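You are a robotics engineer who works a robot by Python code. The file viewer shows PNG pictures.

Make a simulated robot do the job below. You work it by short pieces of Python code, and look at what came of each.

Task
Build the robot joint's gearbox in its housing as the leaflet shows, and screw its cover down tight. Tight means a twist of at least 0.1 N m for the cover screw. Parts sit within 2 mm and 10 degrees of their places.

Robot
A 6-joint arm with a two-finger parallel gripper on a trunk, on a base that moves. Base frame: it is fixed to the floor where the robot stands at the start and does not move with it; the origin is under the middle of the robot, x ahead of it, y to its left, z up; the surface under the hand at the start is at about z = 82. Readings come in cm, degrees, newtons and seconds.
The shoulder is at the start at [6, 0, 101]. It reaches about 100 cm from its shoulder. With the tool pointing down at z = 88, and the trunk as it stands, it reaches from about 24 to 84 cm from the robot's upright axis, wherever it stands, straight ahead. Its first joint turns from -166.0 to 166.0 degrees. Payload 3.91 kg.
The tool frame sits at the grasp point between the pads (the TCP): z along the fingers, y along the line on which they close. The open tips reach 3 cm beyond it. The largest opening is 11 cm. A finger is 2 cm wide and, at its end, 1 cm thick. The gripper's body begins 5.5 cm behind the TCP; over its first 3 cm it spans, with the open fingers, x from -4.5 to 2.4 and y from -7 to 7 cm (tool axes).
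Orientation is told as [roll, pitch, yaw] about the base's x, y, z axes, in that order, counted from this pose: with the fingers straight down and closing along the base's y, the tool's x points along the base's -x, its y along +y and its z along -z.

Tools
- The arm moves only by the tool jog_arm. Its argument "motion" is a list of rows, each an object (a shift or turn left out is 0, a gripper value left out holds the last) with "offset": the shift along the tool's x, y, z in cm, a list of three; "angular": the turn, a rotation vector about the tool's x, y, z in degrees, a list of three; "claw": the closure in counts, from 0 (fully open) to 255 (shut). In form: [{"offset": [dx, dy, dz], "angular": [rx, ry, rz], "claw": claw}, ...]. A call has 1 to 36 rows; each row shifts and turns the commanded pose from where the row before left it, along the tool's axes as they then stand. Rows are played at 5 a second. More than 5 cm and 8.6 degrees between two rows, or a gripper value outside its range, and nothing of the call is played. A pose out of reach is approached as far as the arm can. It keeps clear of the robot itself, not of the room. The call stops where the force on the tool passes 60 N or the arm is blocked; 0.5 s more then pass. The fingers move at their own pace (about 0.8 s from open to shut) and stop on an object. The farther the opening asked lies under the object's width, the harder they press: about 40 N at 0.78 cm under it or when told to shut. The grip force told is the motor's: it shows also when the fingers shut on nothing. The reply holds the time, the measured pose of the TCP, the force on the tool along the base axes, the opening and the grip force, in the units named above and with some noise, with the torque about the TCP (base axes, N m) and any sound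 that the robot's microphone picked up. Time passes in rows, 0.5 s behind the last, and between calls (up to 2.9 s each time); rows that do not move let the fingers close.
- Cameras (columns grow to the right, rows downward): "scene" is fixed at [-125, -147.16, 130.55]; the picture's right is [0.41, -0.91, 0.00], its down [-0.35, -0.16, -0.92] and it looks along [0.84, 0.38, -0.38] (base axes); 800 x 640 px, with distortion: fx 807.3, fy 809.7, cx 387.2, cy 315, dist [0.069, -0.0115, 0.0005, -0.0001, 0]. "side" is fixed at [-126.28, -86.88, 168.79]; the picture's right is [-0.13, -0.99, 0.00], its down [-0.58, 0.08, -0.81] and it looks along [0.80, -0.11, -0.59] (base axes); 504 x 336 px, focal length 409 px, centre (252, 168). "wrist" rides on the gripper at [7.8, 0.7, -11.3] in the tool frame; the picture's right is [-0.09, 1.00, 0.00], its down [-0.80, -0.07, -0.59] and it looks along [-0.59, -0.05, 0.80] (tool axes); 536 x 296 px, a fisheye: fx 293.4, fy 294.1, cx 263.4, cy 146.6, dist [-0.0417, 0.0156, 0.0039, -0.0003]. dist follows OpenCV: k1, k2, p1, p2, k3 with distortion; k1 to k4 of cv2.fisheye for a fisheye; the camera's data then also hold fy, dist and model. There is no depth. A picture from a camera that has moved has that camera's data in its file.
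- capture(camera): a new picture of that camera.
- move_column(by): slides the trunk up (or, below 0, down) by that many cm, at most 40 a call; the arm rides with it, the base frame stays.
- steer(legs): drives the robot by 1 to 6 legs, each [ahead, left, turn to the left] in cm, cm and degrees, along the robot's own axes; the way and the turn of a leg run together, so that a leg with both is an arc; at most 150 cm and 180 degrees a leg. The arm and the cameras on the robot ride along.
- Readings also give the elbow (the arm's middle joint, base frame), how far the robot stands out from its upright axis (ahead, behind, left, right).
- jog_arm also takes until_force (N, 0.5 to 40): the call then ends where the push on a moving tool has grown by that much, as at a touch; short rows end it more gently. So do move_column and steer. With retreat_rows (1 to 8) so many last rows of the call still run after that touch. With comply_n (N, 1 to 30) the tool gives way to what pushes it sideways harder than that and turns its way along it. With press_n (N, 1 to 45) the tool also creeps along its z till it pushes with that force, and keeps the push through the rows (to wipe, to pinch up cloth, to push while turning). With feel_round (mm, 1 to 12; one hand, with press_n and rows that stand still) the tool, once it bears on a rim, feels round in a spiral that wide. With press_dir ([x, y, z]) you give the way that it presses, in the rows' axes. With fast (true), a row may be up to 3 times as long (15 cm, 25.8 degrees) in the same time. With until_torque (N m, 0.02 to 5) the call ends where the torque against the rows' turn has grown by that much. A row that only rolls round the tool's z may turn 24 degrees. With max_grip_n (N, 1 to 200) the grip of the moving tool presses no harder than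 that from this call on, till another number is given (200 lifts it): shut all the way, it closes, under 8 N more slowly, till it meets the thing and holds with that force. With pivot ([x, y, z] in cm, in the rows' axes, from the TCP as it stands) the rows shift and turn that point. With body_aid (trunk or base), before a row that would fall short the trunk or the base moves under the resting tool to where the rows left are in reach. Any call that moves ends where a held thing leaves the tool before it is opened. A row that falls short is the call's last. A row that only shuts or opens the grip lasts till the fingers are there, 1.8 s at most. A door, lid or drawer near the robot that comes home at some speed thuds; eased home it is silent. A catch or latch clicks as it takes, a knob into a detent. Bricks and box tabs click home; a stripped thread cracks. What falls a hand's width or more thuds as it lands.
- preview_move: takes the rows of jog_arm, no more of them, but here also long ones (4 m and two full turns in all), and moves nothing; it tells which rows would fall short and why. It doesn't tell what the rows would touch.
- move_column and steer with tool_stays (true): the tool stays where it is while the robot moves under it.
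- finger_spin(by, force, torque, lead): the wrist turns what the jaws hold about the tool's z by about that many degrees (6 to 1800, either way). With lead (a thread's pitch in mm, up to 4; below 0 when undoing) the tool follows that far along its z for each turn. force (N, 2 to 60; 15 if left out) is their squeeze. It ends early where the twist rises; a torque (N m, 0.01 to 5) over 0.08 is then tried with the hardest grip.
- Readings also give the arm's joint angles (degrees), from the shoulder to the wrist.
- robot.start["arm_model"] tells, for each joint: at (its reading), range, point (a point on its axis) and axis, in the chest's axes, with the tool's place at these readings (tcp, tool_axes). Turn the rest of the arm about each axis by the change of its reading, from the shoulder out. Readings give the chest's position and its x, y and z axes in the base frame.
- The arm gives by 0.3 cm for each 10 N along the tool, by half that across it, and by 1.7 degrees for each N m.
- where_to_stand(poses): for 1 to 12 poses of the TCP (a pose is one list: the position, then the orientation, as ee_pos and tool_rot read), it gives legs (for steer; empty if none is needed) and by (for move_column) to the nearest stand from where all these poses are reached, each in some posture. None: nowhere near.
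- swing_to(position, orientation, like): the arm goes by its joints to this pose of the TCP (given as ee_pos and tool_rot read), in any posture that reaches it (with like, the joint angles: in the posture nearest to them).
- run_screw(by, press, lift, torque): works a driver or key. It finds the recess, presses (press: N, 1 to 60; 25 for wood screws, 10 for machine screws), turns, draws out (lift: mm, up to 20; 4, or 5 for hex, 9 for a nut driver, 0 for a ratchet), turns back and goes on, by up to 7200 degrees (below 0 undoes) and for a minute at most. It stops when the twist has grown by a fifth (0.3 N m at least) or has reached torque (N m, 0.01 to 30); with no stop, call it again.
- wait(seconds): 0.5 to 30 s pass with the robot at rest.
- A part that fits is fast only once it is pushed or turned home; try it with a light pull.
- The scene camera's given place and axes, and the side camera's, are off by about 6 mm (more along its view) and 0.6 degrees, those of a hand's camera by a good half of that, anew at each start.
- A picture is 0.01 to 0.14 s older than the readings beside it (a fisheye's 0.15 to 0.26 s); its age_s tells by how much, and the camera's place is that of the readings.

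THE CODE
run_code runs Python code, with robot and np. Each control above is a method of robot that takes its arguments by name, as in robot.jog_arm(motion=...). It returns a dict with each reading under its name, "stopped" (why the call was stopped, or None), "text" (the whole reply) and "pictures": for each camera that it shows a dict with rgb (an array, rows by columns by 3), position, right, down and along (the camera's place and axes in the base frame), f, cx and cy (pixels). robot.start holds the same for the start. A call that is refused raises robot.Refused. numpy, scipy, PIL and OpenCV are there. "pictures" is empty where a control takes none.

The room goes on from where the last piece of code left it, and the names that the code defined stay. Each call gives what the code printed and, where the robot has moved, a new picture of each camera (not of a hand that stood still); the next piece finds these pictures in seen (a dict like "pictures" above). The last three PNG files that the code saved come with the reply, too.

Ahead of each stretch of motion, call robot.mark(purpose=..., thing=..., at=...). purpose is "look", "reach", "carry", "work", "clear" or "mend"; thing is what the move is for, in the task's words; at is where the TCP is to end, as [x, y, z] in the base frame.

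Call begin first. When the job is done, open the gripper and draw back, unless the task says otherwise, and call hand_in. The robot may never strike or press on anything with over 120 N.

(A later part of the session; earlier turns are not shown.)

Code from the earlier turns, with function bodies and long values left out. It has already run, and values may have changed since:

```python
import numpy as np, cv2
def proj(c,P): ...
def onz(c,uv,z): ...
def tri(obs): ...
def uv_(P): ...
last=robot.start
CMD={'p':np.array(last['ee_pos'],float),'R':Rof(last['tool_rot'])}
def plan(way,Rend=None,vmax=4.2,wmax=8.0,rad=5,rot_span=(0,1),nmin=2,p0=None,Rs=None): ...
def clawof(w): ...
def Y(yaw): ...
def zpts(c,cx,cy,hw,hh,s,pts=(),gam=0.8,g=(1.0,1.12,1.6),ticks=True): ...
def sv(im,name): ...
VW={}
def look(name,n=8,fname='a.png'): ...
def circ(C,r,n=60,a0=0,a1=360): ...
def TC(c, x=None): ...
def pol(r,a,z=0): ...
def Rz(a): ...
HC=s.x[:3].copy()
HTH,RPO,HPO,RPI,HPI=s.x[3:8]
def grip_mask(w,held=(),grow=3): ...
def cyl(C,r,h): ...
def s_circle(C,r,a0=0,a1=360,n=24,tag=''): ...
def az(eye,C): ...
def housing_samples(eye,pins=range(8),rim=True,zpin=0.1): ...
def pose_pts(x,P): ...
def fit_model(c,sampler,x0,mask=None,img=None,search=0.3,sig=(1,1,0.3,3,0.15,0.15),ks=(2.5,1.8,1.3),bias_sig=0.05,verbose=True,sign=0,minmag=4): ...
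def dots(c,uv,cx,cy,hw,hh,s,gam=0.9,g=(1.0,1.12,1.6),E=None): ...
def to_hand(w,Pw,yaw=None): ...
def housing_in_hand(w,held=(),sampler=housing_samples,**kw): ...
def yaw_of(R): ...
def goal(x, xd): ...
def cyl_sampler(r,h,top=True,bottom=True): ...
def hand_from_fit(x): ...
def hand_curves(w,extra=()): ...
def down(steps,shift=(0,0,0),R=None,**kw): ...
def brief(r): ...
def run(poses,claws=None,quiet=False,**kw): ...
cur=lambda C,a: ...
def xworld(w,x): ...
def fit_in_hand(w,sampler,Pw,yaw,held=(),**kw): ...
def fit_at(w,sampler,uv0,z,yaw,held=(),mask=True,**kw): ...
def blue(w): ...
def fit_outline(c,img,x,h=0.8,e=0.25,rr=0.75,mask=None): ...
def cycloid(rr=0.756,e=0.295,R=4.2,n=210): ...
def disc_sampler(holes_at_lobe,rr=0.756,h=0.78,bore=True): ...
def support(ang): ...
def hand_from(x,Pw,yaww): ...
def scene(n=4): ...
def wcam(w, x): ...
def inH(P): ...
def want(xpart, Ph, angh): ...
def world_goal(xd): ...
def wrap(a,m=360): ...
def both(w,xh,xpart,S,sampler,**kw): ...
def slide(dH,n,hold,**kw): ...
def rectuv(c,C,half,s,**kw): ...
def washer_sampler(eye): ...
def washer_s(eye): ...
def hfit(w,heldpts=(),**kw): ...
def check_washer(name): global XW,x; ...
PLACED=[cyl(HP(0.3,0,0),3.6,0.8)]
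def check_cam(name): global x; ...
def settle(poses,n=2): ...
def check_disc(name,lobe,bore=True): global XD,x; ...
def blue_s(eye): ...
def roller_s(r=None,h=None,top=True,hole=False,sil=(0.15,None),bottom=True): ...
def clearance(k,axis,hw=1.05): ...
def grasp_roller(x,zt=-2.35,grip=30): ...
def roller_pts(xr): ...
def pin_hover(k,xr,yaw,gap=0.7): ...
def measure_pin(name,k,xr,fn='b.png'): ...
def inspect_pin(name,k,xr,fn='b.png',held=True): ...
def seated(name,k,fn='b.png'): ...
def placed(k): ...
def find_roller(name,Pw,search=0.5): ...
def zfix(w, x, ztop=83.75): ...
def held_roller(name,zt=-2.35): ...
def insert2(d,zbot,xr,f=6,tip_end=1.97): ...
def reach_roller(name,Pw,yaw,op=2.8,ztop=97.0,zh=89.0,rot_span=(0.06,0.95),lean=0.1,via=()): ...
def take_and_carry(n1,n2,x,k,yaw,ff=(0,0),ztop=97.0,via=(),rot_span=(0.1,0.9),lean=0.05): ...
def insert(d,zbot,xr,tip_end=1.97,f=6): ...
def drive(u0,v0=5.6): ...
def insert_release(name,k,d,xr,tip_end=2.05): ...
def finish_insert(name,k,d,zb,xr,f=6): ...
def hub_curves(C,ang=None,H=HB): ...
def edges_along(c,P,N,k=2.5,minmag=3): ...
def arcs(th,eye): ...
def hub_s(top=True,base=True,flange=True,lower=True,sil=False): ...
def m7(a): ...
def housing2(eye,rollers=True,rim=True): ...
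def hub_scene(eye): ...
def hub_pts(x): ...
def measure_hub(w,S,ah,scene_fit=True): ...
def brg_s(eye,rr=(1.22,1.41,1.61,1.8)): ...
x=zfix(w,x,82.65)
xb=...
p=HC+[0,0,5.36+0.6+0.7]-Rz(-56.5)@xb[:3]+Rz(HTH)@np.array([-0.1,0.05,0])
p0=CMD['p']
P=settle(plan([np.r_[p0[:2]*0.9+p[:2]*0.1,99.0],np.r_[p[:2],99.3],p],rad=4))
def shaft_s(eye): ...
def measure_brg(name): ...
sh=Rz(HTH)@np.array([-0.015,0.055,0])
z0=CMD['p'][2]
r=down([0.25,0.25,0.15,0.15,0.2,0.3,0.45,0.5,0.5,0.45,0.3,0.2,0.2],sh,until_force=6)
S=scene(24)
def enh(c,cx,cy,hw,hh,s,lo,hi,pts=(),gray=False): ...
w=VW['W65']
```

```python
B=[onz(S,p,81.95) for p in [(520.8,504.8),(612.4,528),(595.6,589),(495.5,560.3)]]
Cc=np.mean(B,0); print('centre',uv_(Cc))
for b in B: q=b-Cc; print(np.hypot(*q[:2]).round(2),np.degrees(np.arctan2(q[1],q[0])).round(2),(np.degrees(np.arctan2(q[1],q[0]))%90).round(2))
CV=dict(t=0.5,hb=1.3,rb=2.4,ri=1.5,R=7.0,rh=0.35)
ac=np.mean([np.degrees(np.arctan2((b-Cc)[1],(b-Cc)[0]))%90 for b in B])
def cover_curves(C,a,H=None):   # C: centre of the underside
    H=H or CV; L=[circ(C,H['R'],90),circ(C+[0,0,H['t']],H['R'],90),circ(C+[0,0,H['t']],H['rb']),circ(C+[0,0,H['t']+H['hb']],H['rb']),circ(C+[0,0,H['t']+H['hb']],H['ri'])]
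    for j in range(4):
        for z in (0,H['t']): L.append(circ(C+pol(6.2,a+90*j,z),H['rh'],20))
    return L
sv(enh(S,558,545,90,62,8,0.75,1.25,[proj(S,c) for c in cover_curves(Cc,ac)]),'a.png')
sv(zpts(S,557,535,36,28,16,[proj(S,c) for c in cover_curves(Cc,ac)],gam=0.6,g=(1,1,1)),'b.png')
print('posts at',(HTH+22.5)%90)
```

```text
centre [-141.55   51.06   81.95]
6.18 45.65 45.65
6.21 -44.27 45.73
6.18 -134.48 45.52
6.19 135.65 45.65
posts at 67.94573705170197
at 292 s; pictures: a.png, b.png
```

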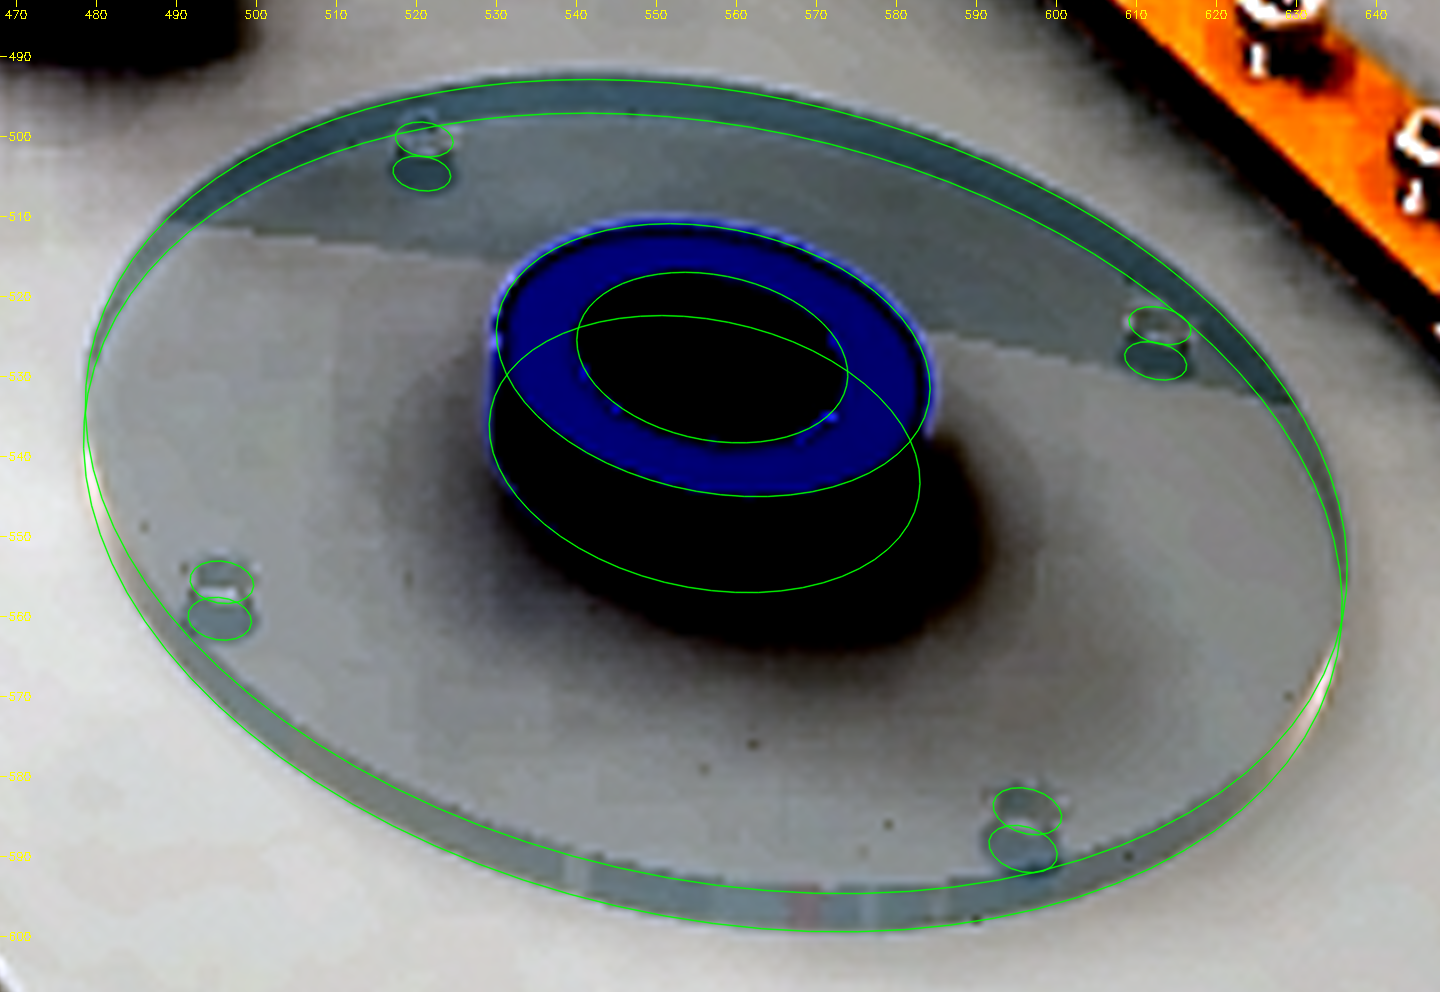

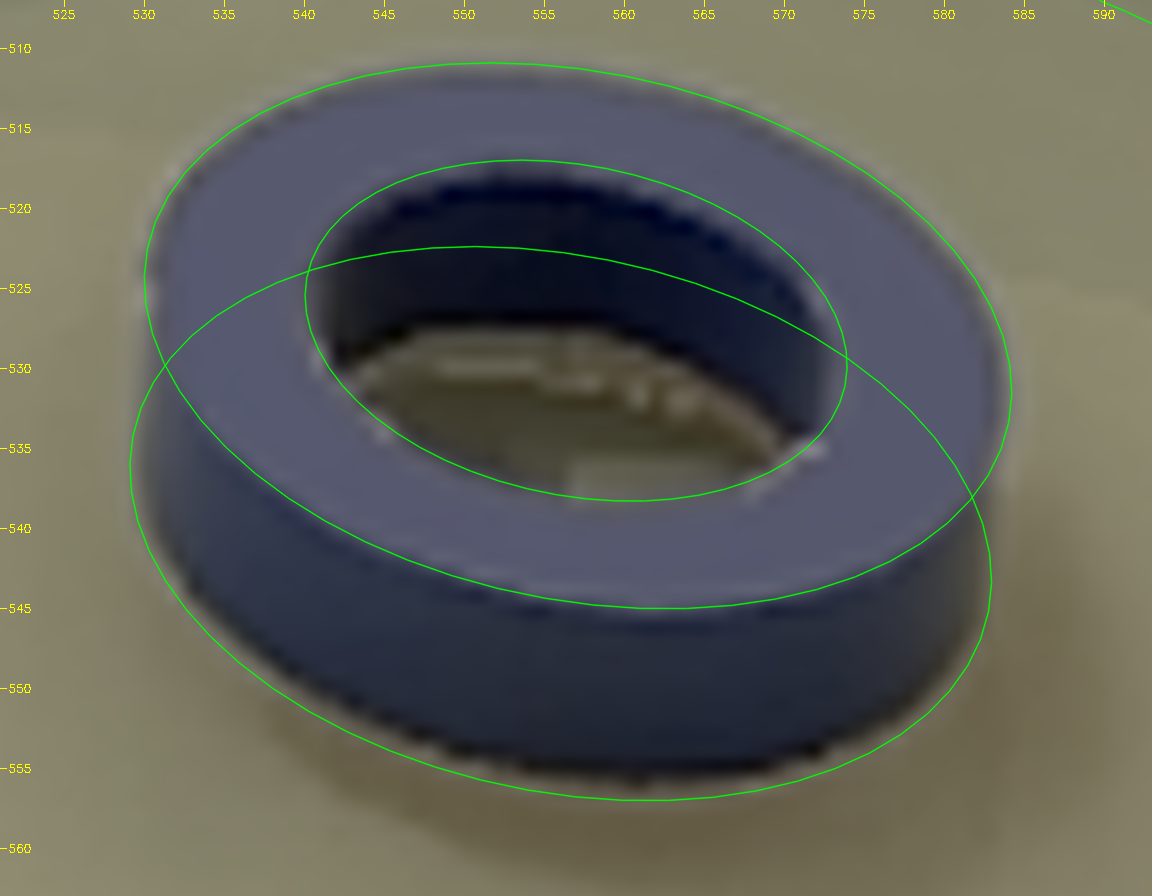

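```python
CV.update(t=0.6,hb=1.2,rb=2.39,ri=1.41,rh=0.38); AC=45.63
robot.mark(purpose='clear',thing='bearing',at=[float(CMD['p'][0]),float(CMD['p'][1]),97.5])
run([(CMD['p'],CMD['R'])]*2,[clawof(4.6)]*2,quiet=True)
P=plan([np.r_[CMD['p'][:2],97.5]],vmax=2.5); run(P,[None]*(len(P)-1)+[clawof(6.4)],quiet=True)
Sb=scene(8); sv(zpts(Sb,458,352,45,35,13,[proj(Sb,circ(HC+[0,0,3.22],1.8))],g=(1,1,1)),'a.png')
robot.mark(purpose='reach',thing='cover',at=[float(Cc[0]),float(Cc[1]),85.8])
drive(-96)
P=settle(plan([np.r_[Cc[:2],89.0]],Y(-89.35),vmax=2.5,wmax=8))
run(P)
w=look('W92',12,None)
def cover_s(eye,rim=True,boss=True):   # origin: centre of the boss's top
    a=az(eye,(0,0)); H=CV; S_=[]
    if boss: S_+=s_circle([0,0,0],H['rb'],a+90,a+270,30,'rb')+s_circle([0,0,0],H['ri'],n=36,tag='ri')+s_circle([0,0,-H['hb']],H['rb'],a-70,a+70,24,'foot')
    return S_
x,uv,E=fit_in_hand(w,cover_s,Cc+[0,0,1.8],AC,search=0.5,sig=(1,1,0.05,0.01,.1,.1))
def cover_in(c,x,H=None):
    return [proj(c,pose_pts(x,q)) for q in cover_curves(np.array([0,0,-1.8]),0,H)]
sv(enh(w,262,95,140,95,5,0.6,1.4,cover_in(TC(w),x)),'b.png')
```

```text
{'mean force': [-0.62, 0.33, 0.05], "joints allow a turn about the tool's z of": [200.0, -140.0]}
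    {"joints allow a turn about the tool's z of": [200.0, -140.0]}
stop: None | t 295.7 pos [-63.22, -137.0, 97.47] uv [-141.58   52.17   97.47] rot [0.2, 0.0, -56.7] F [1.0, 0.3, -0.6] T [-0.02, -0.02, -0.03] w 6.33 g 0.1
[-64.63, -71.66, -0.2] [-96.34   5.4  100.95]
stop: None | t 297.8 pos [-64.1, -136.12, 89.02] uv [-141.58   50.93   89.02] rot [0.1, 0.1, -89.3] F [0.7, -1.0, 0.4] T [0.02, 0.0, 0.0] w 6.33 g 0.1
    {'mean force': [0.05, 0.16, -0.3], "joints allow a turn about the tool's z of": [170.0, -170.0]}
   err vs cmd [-0.11  0.08  0.02] rot [0.1  0.1  0.05]
W92 pic tool [-141.48   50.98   89.07] [  0.16   0.16 -89.37] vs reading [0.11 0.03 0.05]
fit [  0.044   0.126  -5.317 134.998  -0.148  -0.174] sd [0.027 0.007 0.049 0.01 ] {'foot': -0.024, 'rb': 0.005, 'ri': 0.041} n 84 / 90 med 0.12
   -> world [-141.4    51.1    83.75] 45.63
at 298 s; pictures: scene, wrist, side, a.png, b.png
```

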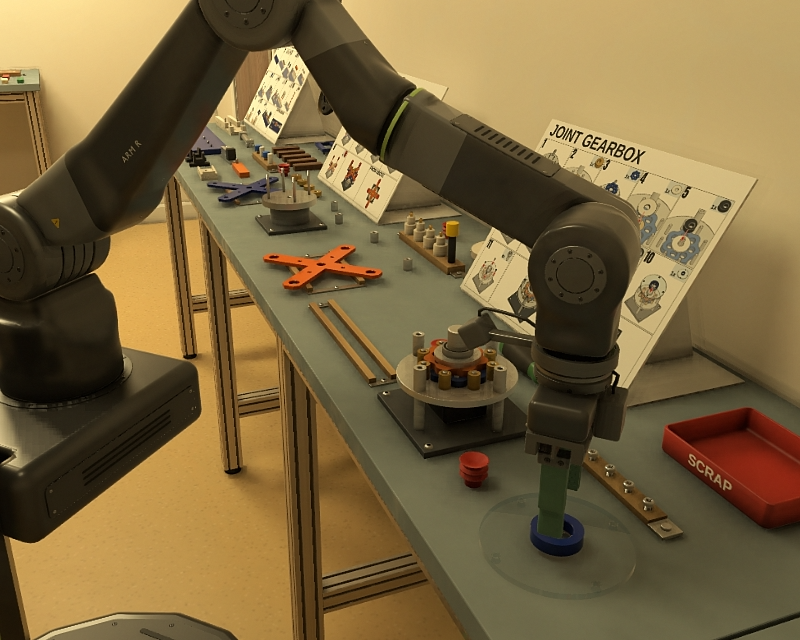

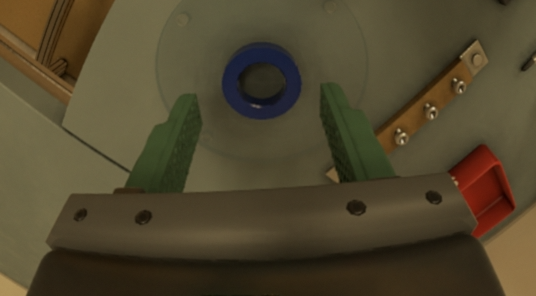

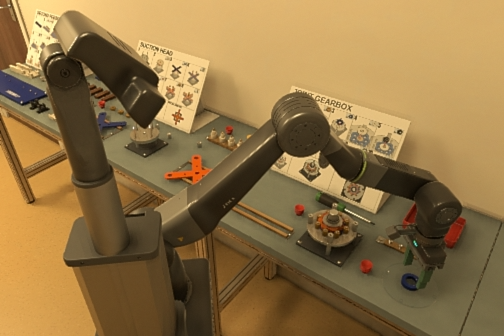

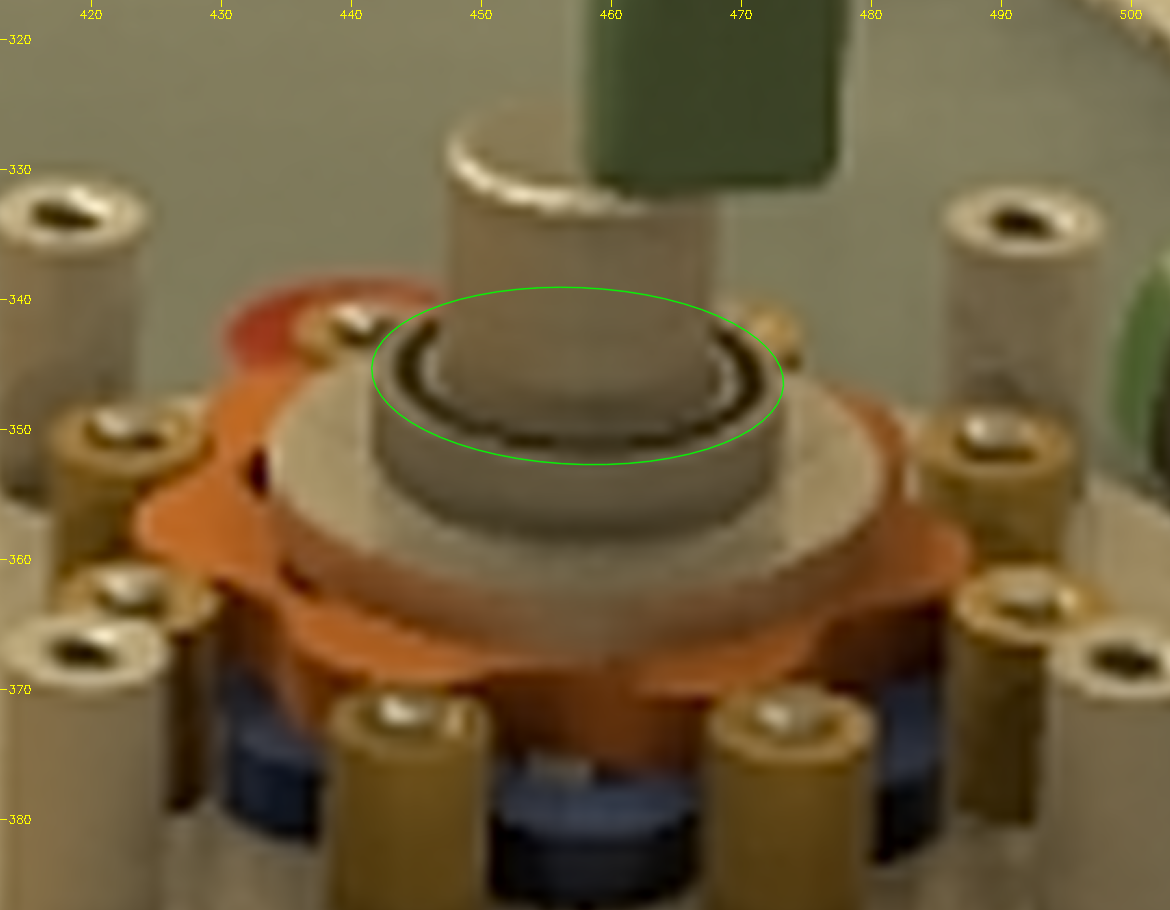

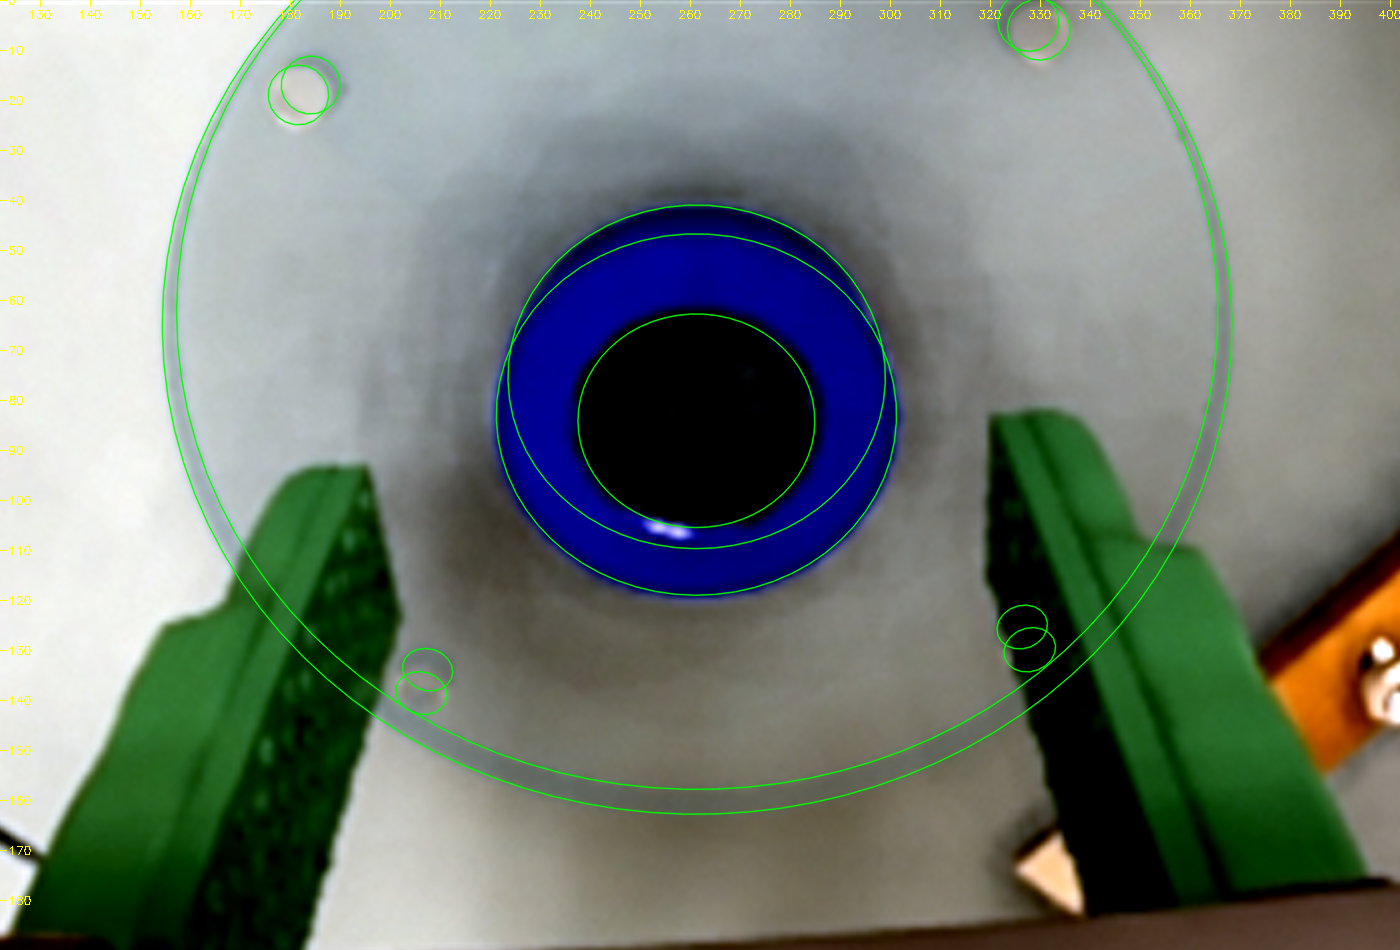

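```python
xz=zfix(w,x,83.75); print(xz)
grasp_roller(xz,zt=-2.1,grip=40)
w=look('W93',16,None)
xc,uv,E=fit_model(TC(w),cover_s,np.array([0,0,-2.1,135.0]),grip_mask(w,grow=1),search=0.2,sig=(1,1,0.05,0.01,.1,.1),bias_sig=0.03)
def holes_view(w,x,fn,lo=0.8,hi=1.2,extra=None,hw=13,s=16):
    ims=[];ims2=[]; c=TC(w)
    for j in range(4):
        L=[proj(c,pose_pts(x,circ(pol(6.2,90*j,z),CV['rh'],24))) for z in (-1.8,-1.2)]; m=np.mean(L,(0,1))
        if m[1]>4 and m[1]<185:
            ims.append(enh(w,m[0],m[1],hw,hw,s,lo,hi,L+(extra or []))); ims2.append(enh(w,m[0],m[1],hw,hw,s,lo,hi))
    sv(np.vstack([np.hstack(ims),np.hstack(ims2)]),fn)
holes_view(w,xc,'a.png')
```

```text
[ 0.026  0.128 -5.279  0.   ]
stop: None | t 299.5 pos [-63.87, -136.01, 85.95] uv [-141.34   51.01   85.95] rot [0.5, 0.0, -89.2] F [-0.7, -0.6, 1.4] T [0.08, 0.07, 0.0] w 4.68 g 40.8
    {'mean force': [-0.52, -0.37, -0.21], "joints allow a turn about the tool's z of": [170.0, -170.0]}
   err vs cmd [-0.01  0.21  0.13] rot [0.5  0.   0.15]
W93 pic tool [-141.32   51.12   86.02] [  0.37   0.02 -89.22] vs reading [ 0.09 -0.06  0.07]
fit [  0.048  -0.002  -2.097 135.      0.001  -0.012] sd [0.032 0.009 0.05  0.01 ] {'foot': -0.052, 'rb': 0.026, 'ri': 0.017} n 71 / 83 med 0.08
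at 300 s; pictures: scene, wrist, side, a.png
```

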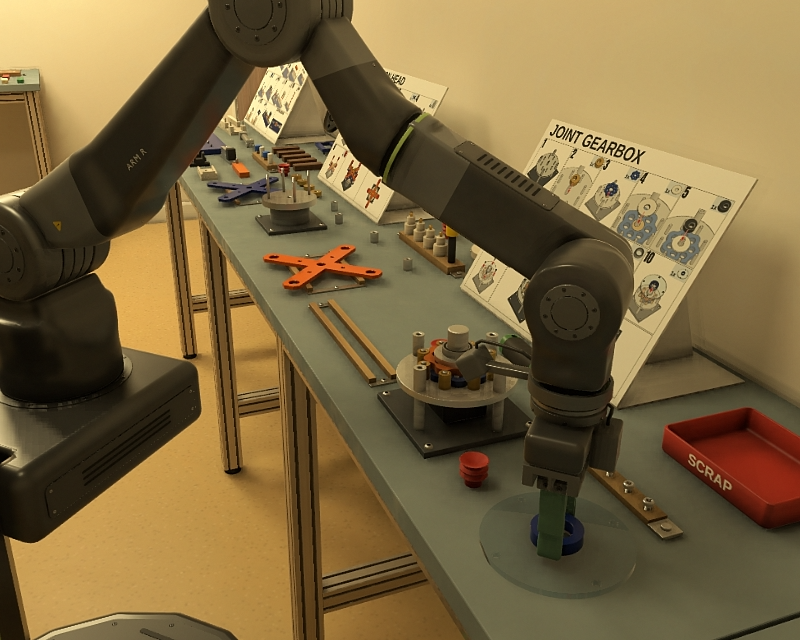

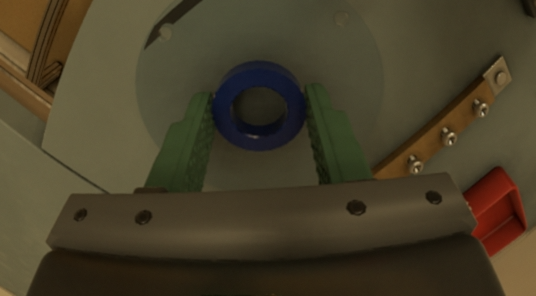

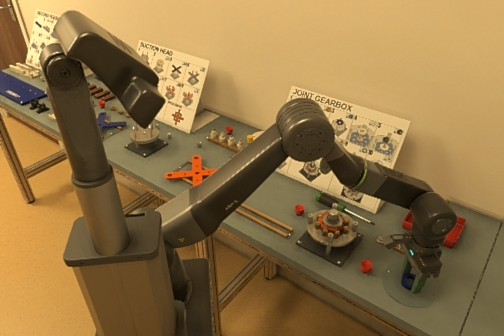

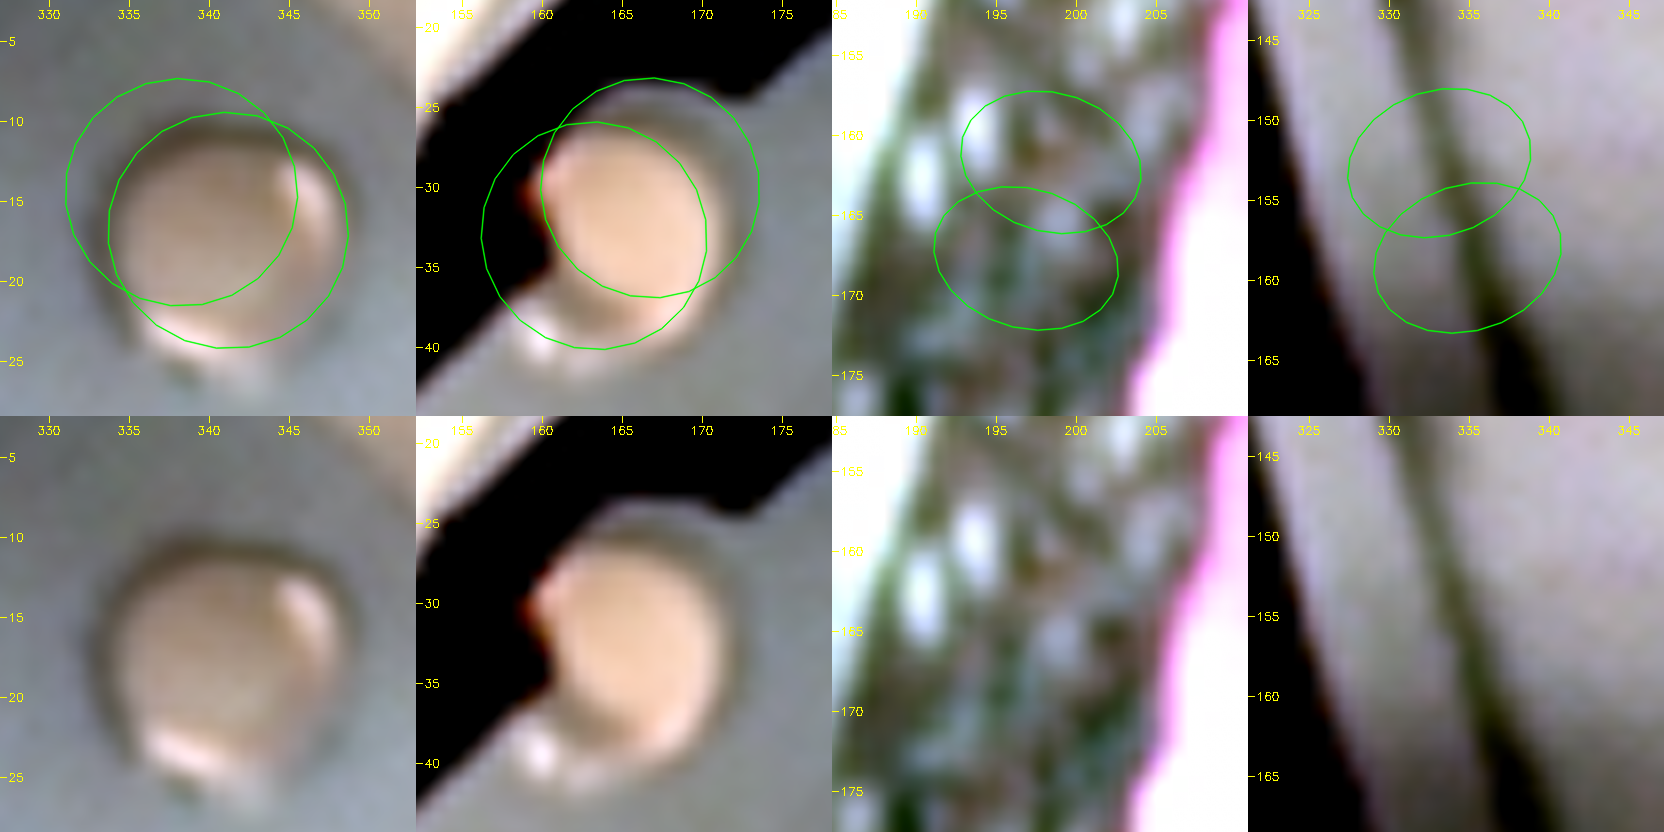

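```python
yaw=yaw_of(CMD['R'])+(HTH+22.5)%90-AC; print(yaw)
p=HC+[0,0,5.36+0.7+1.8]-Rz(yaw)@np.array([0.06,0,-2.1])+Rz(HTH)@np.array([-0.1,0.05,0]); p0=CMD['p']
robot.mark(purpose='carry',thing='cover',at=[float(p[0]),float(p[1]),float(p[2]-3.35)])
P=settle(plan([np.r_[p0[:2],99.6],np.r_[p[:2],99.8],p],Y(yaw),rad=4,vmax=3.6,rot_span=(0.2,0.9)))
for q in P: print(uv_(q[0]))
run(P)
def measure_cover(name,n=12):
    w=look(name,n,None); S=scene(12)
    x2,uv,E=fit_model(TC(w),cover_s,xc,grip_mask(w,grow=1),search=0.08,sig=(1,1,0.03,0.01,.1,.1),bias_sig=0.03)
    held=[cyl(x2[:3]-[0,0,1.8],2.45,1.8)]
    xh,uvh=hfit(w,held,sampler=housing2); p,Hw=hand_from_fit(xh); cw=wcam(w,xh); Pw=p+Hw@x2[:3]; aw=HTH+x2[3]-xh[3]
    xs,uvs,Es=fit_model(S,lambda e:[s for s in cover_s(e)]+s_circle([0,0,0],CV['rb'],az(e,(0,0))-90,az(e,(0,0))+90,30,'rb'),np.r_[Pw,aw],search=0.1,sig=(1,1,0.03,0.01,.1,.1),ks=(1.5,1.2,1.0),bias_sig=0.03,verbose=False)
    Pb,e=tri([(cw,proj(cw,Pw)),(S,proj(S,xs[:3]))])
    print('   boss top: wrist',inH(Pw),'both',inH(Pb),e,'hole angle err',((aw-HTH-22.5+45)%90-45).round(2),'tilt',xh[4:].round(2))
    sv(dots(w,np.vstack([uv,uvh]),262,95,140,95,5),'a.png')
    c=proj(S,Pw-[0,0,1.5]); sv(zpts(S,c[0],c[1]+4,68,42,11,[proj(S,q) for q in cover_curves(Pw-[0,0,1.8],aw)],g=(1,1,1)),'b.png')
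    return w,S,x2,xh,inH(Pw),inH(Pb)
w,S,x2,xh,dW,dB=measure_cover('W94'); holes_view(w,x2,'c.png',0.7,1.3)
```

```text
-67.03426294829805
[-141.48   51.17   86.39]
[-141.48   51.17   88.11]
[-141.48   51.17   90.96]
[-141.48   51.17   94.39]
[-141.06   51.19   97.76]
[-138.34   51.33   99.57]
[-134.92   51.5    99.65]
[-131.49   51.68   99.68]
[-128.07   51.85   99.71]
[-124.65   52.03   99.74]
[-121.23   52.2    99.77]
[-118.41   52.34   99.39]
[-117.26   52.4    98.22]
[-117.22   52.41   97.65]
[-117.22   52.41   97.65]
[-117.22   52.41   97.65]
stop: None | t 302.8 pos [-45.76, -119.92, 97.69] uv [-117.15   52.44   97.69] rot [0.1, 0.1, -67.2] F [-0.2, 0.6, -0.7] T [0.0, -0.03, -0.02] w 4.68 g 39.9
    {'mean force': [-0.03, -0.15, -1.68], "joints allow a turn about the tool's z of": [170.0, -170.0]}
   err vs cmd [0.07 0.02 0.04] rot [ 0.1   0.1  -0.17]
W94 pic tool [-116.96   52.37   97.82] [  0.09   0.04 -67.3 ] vs reading [0.09 0.18 0.13]
fit [  0.067   0.003  -2.097 135.     -0.01   -0.037] sd [0.021 0.006 0.03  0.01 ] {'foot': -0.027, 'rb': 0.006, 'ri': 0.038} n 70 / 83 med 0.14
   housing in hand [  0.081  -0.132  -9.994 -67.253   0.015  -0.014] n 135 / 153 vs reading [-0.1   0.22  0.14  0.  ]
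   boss top: wrist [-0.131  0.042  7.897] both [-0.12   0.058  7.85 ] [array([-0. , -0.1]), array([ 0.1, -0.1])] hole angle err -0.25 tilt [ 0.01 -0.01]
at 303 s; pictures: scene, wrist, side, a.png, b.png, c.png
```

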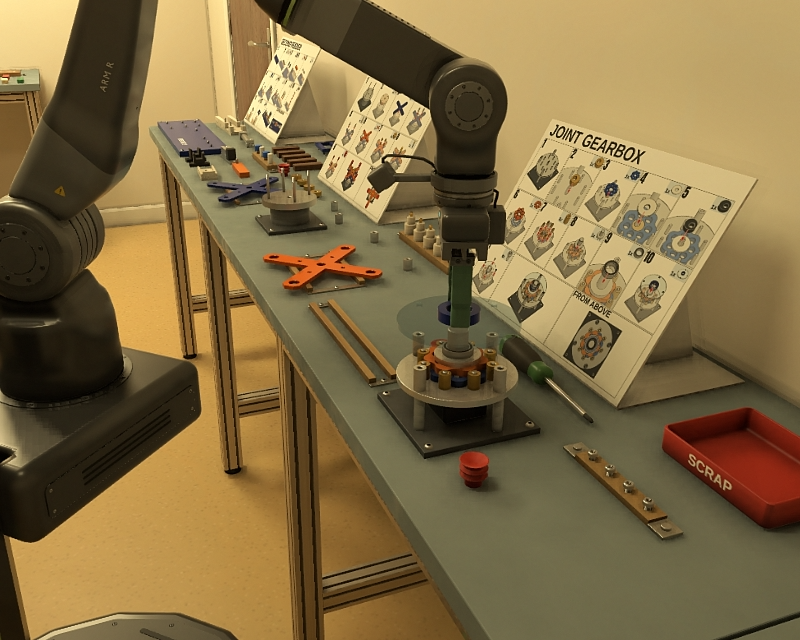

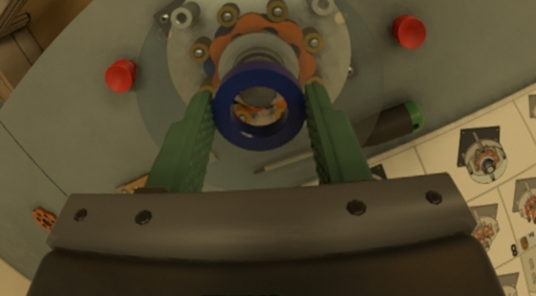

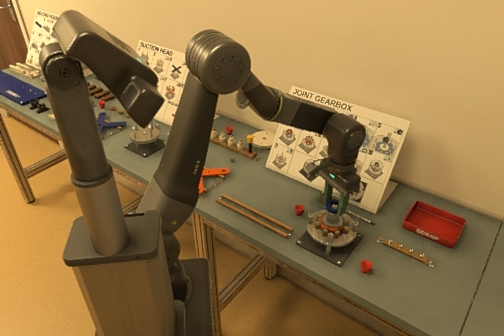

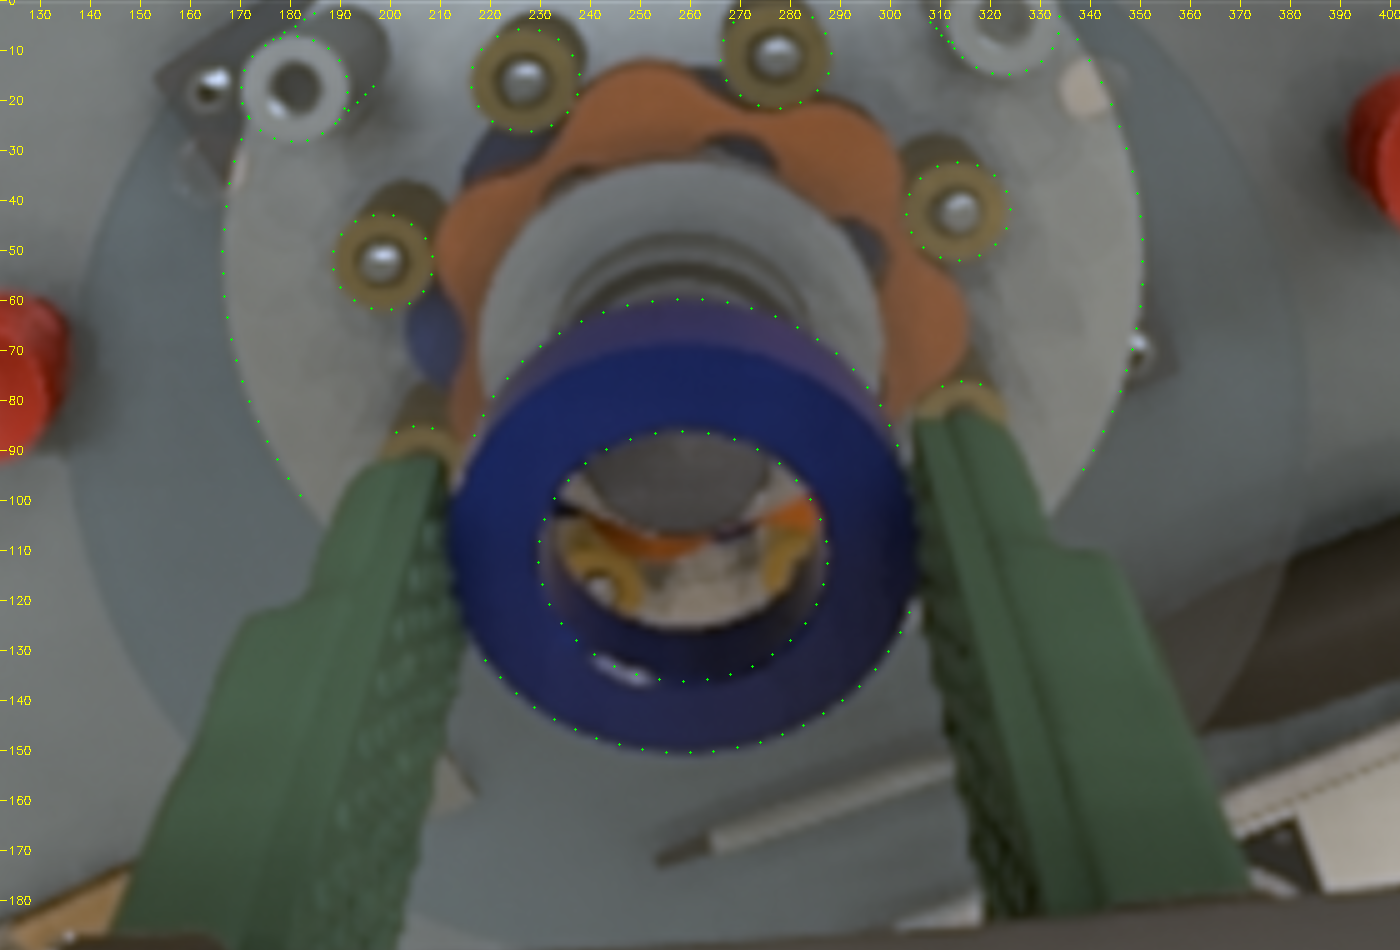

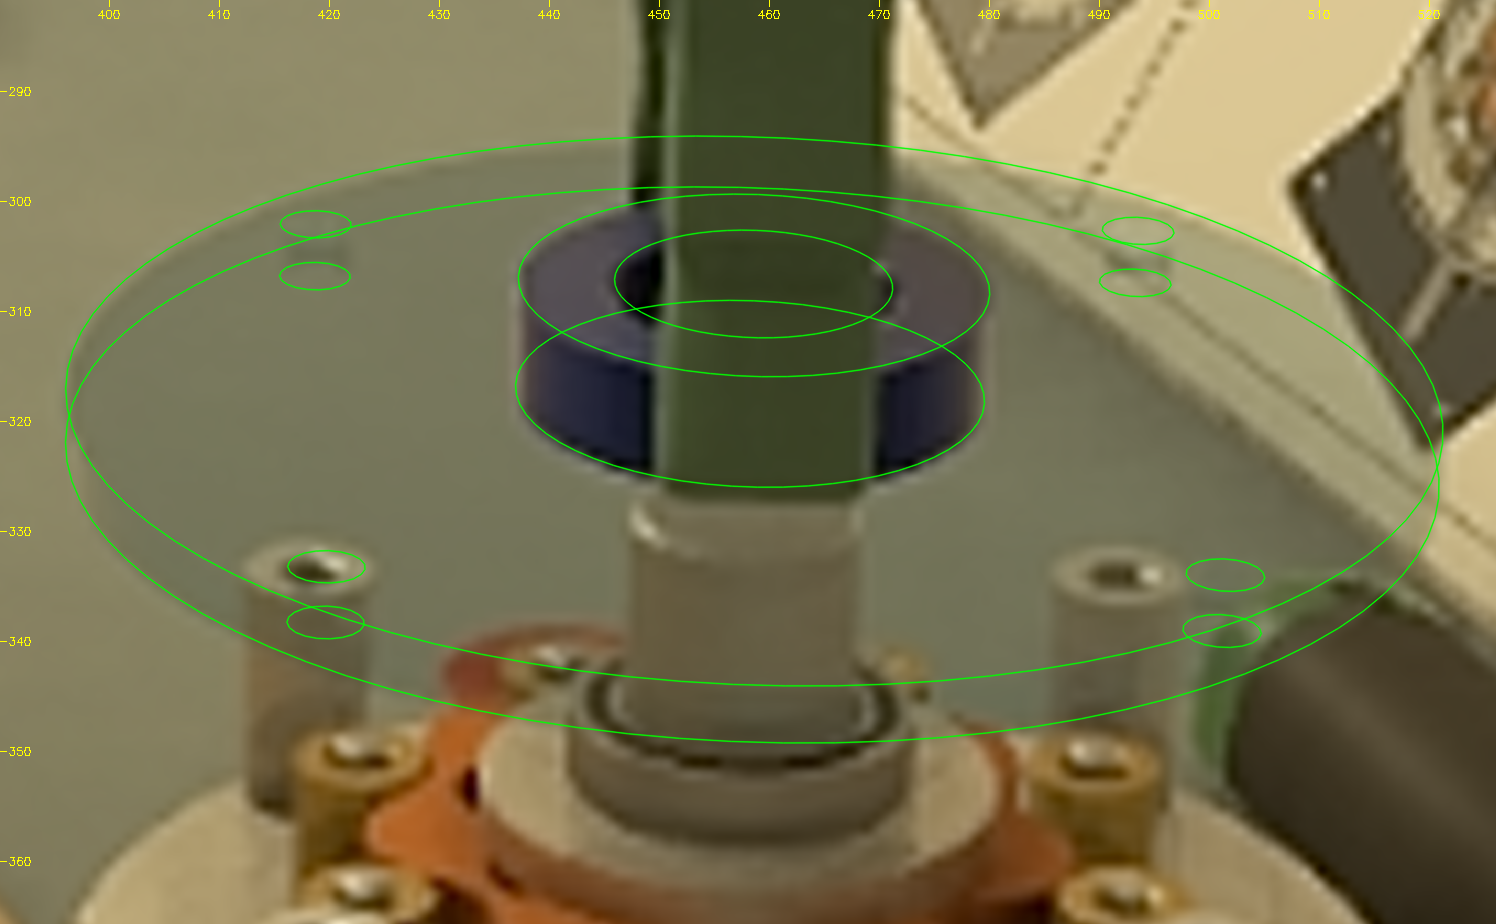

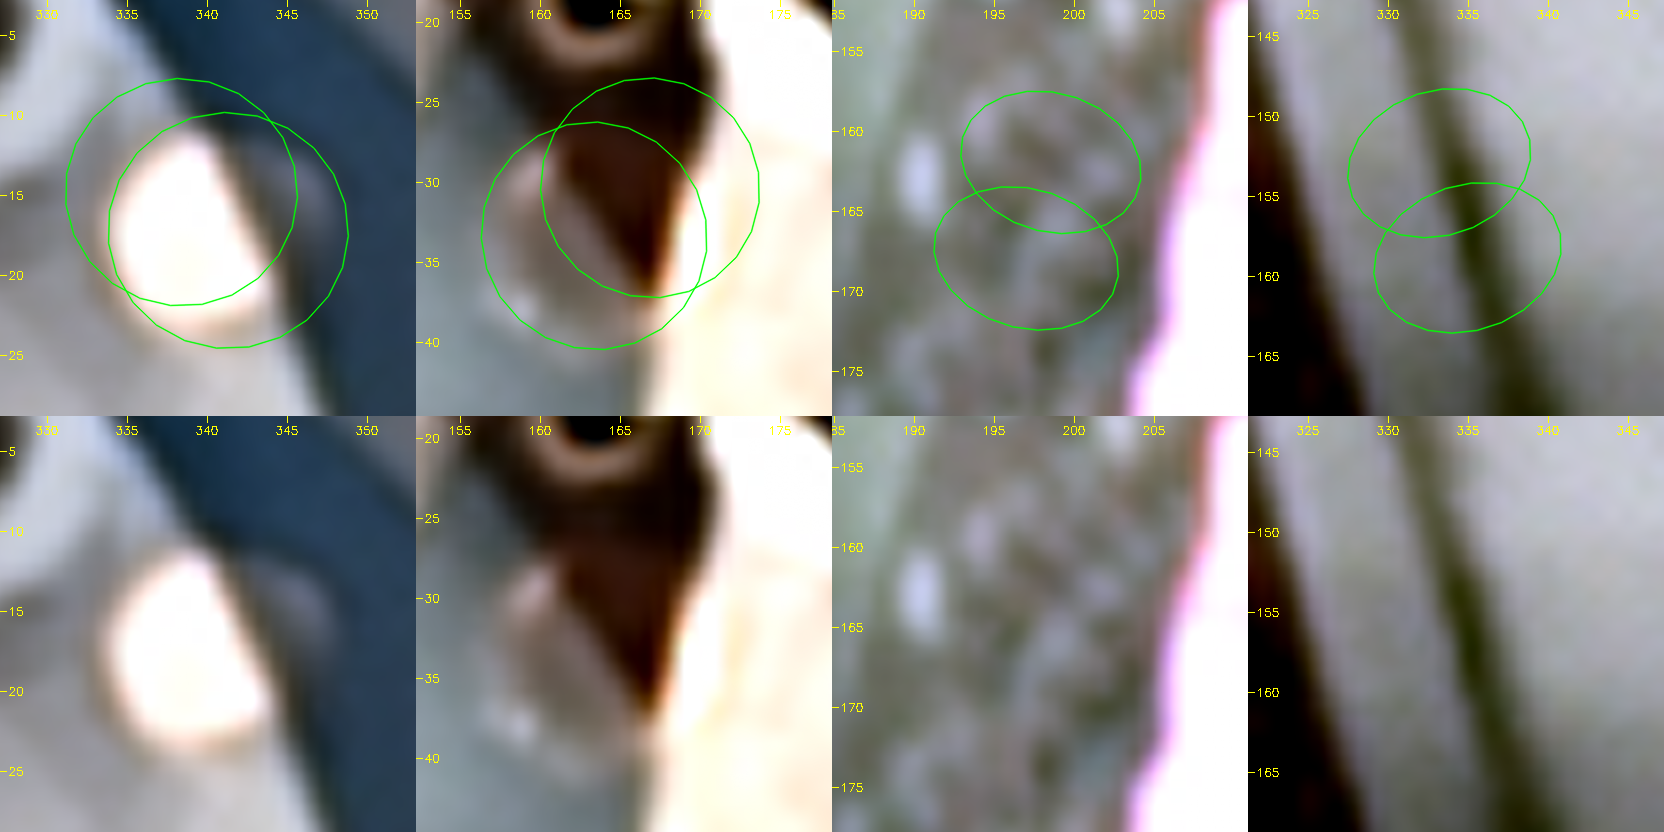

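```python
sh=Rz(HTH)@np.array([0.10,-0.05,0]); R=Y(yaw_of(CMD['R'])+0.4)
r=down([0.3,0.5,0.6,0.55,0.35,0.2,0],sh,R,until_force=5)
w,S,x2,xh,dW,dB=measure_cover('W95',16)
def posts_in(w,xh,r=0.3): return [proj(TC(w),pose_pts(xh,circ(pol(6.2,22.5+90*j,2.7),rr,24))) for j in range(4) for rr in (r,0.7)]
def holes_view(w,x,fn,lo=0.8,hi=1.2,extra=None,hw=17,s=14):
    ims=[];ims2=[]; c=TC(w)
    for j in range(4):
        L=[proj(c,pose_pts(x,circ(pol(6.2,90*j,z),CV['rh'],24))) for z in (-1.8,-1.2)]; m=np.mean(L,(0,1))
        if m[1]>4 and m[1]<100:
            ims.append(enh(w,m[0],m[1],hw,hw,s,lo,hi,L+(extra or []))); ims2.append(enh(w,m[0],m[1],hw,hw,s,lo,hi))
    sv(np.vstack([np.hstack(ims),np.hstack(ims2)]),fn)
holes_view(w,x2,'c.png',0.5,1.4,posts_in(w,xh))
```

```text
stop: None | t 304.4 pos [-45.9, -120.0, 95.25] uv [-117.31   52.4    95.25] rot [-0.1, 0.2, -66.8] F [-0.2, -0.7, -0.3] T [-0.03, -0.03, 0.01] w 4.68 g 40.1
    {"joints allow a turn about the tool's z of": [170.0, -170.0]}
   err vs cmd [ 0.04 -0.02  0.1 ] rot [-0.1   0.2  -0.17]
W95 pic tool [-117.07   52.33   95.3 ] [  0.12   0.11 -66.73] vs reading [0.12 0.22 0.05]
fit [  0.062   0.001  -2.098 135.      0.005  -0.038] sd [0.021 0.007 0.03  0.01 ] {'foot': -0.037, 'rb': 0.009, 'ri': 0.003} n 69 / 83 med 0.1
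   housing in hand [  0.154   0.031  -7.552 -67.717   0.     -0.14 ] n 152 / 172 vs reading [-0.04  0.27  0.06  0.11]
   boss top: wrist [-0.003 -0.084  5.454] both [ 0.016 -0.049  5.392] [array([0. , 0.1]), array([-0., -0.])] hole angle err 0.22 tilt [ 0.   -0.14]
at 304 s; pictures: scene, wrist, side, a.png, b.png, c.png
```

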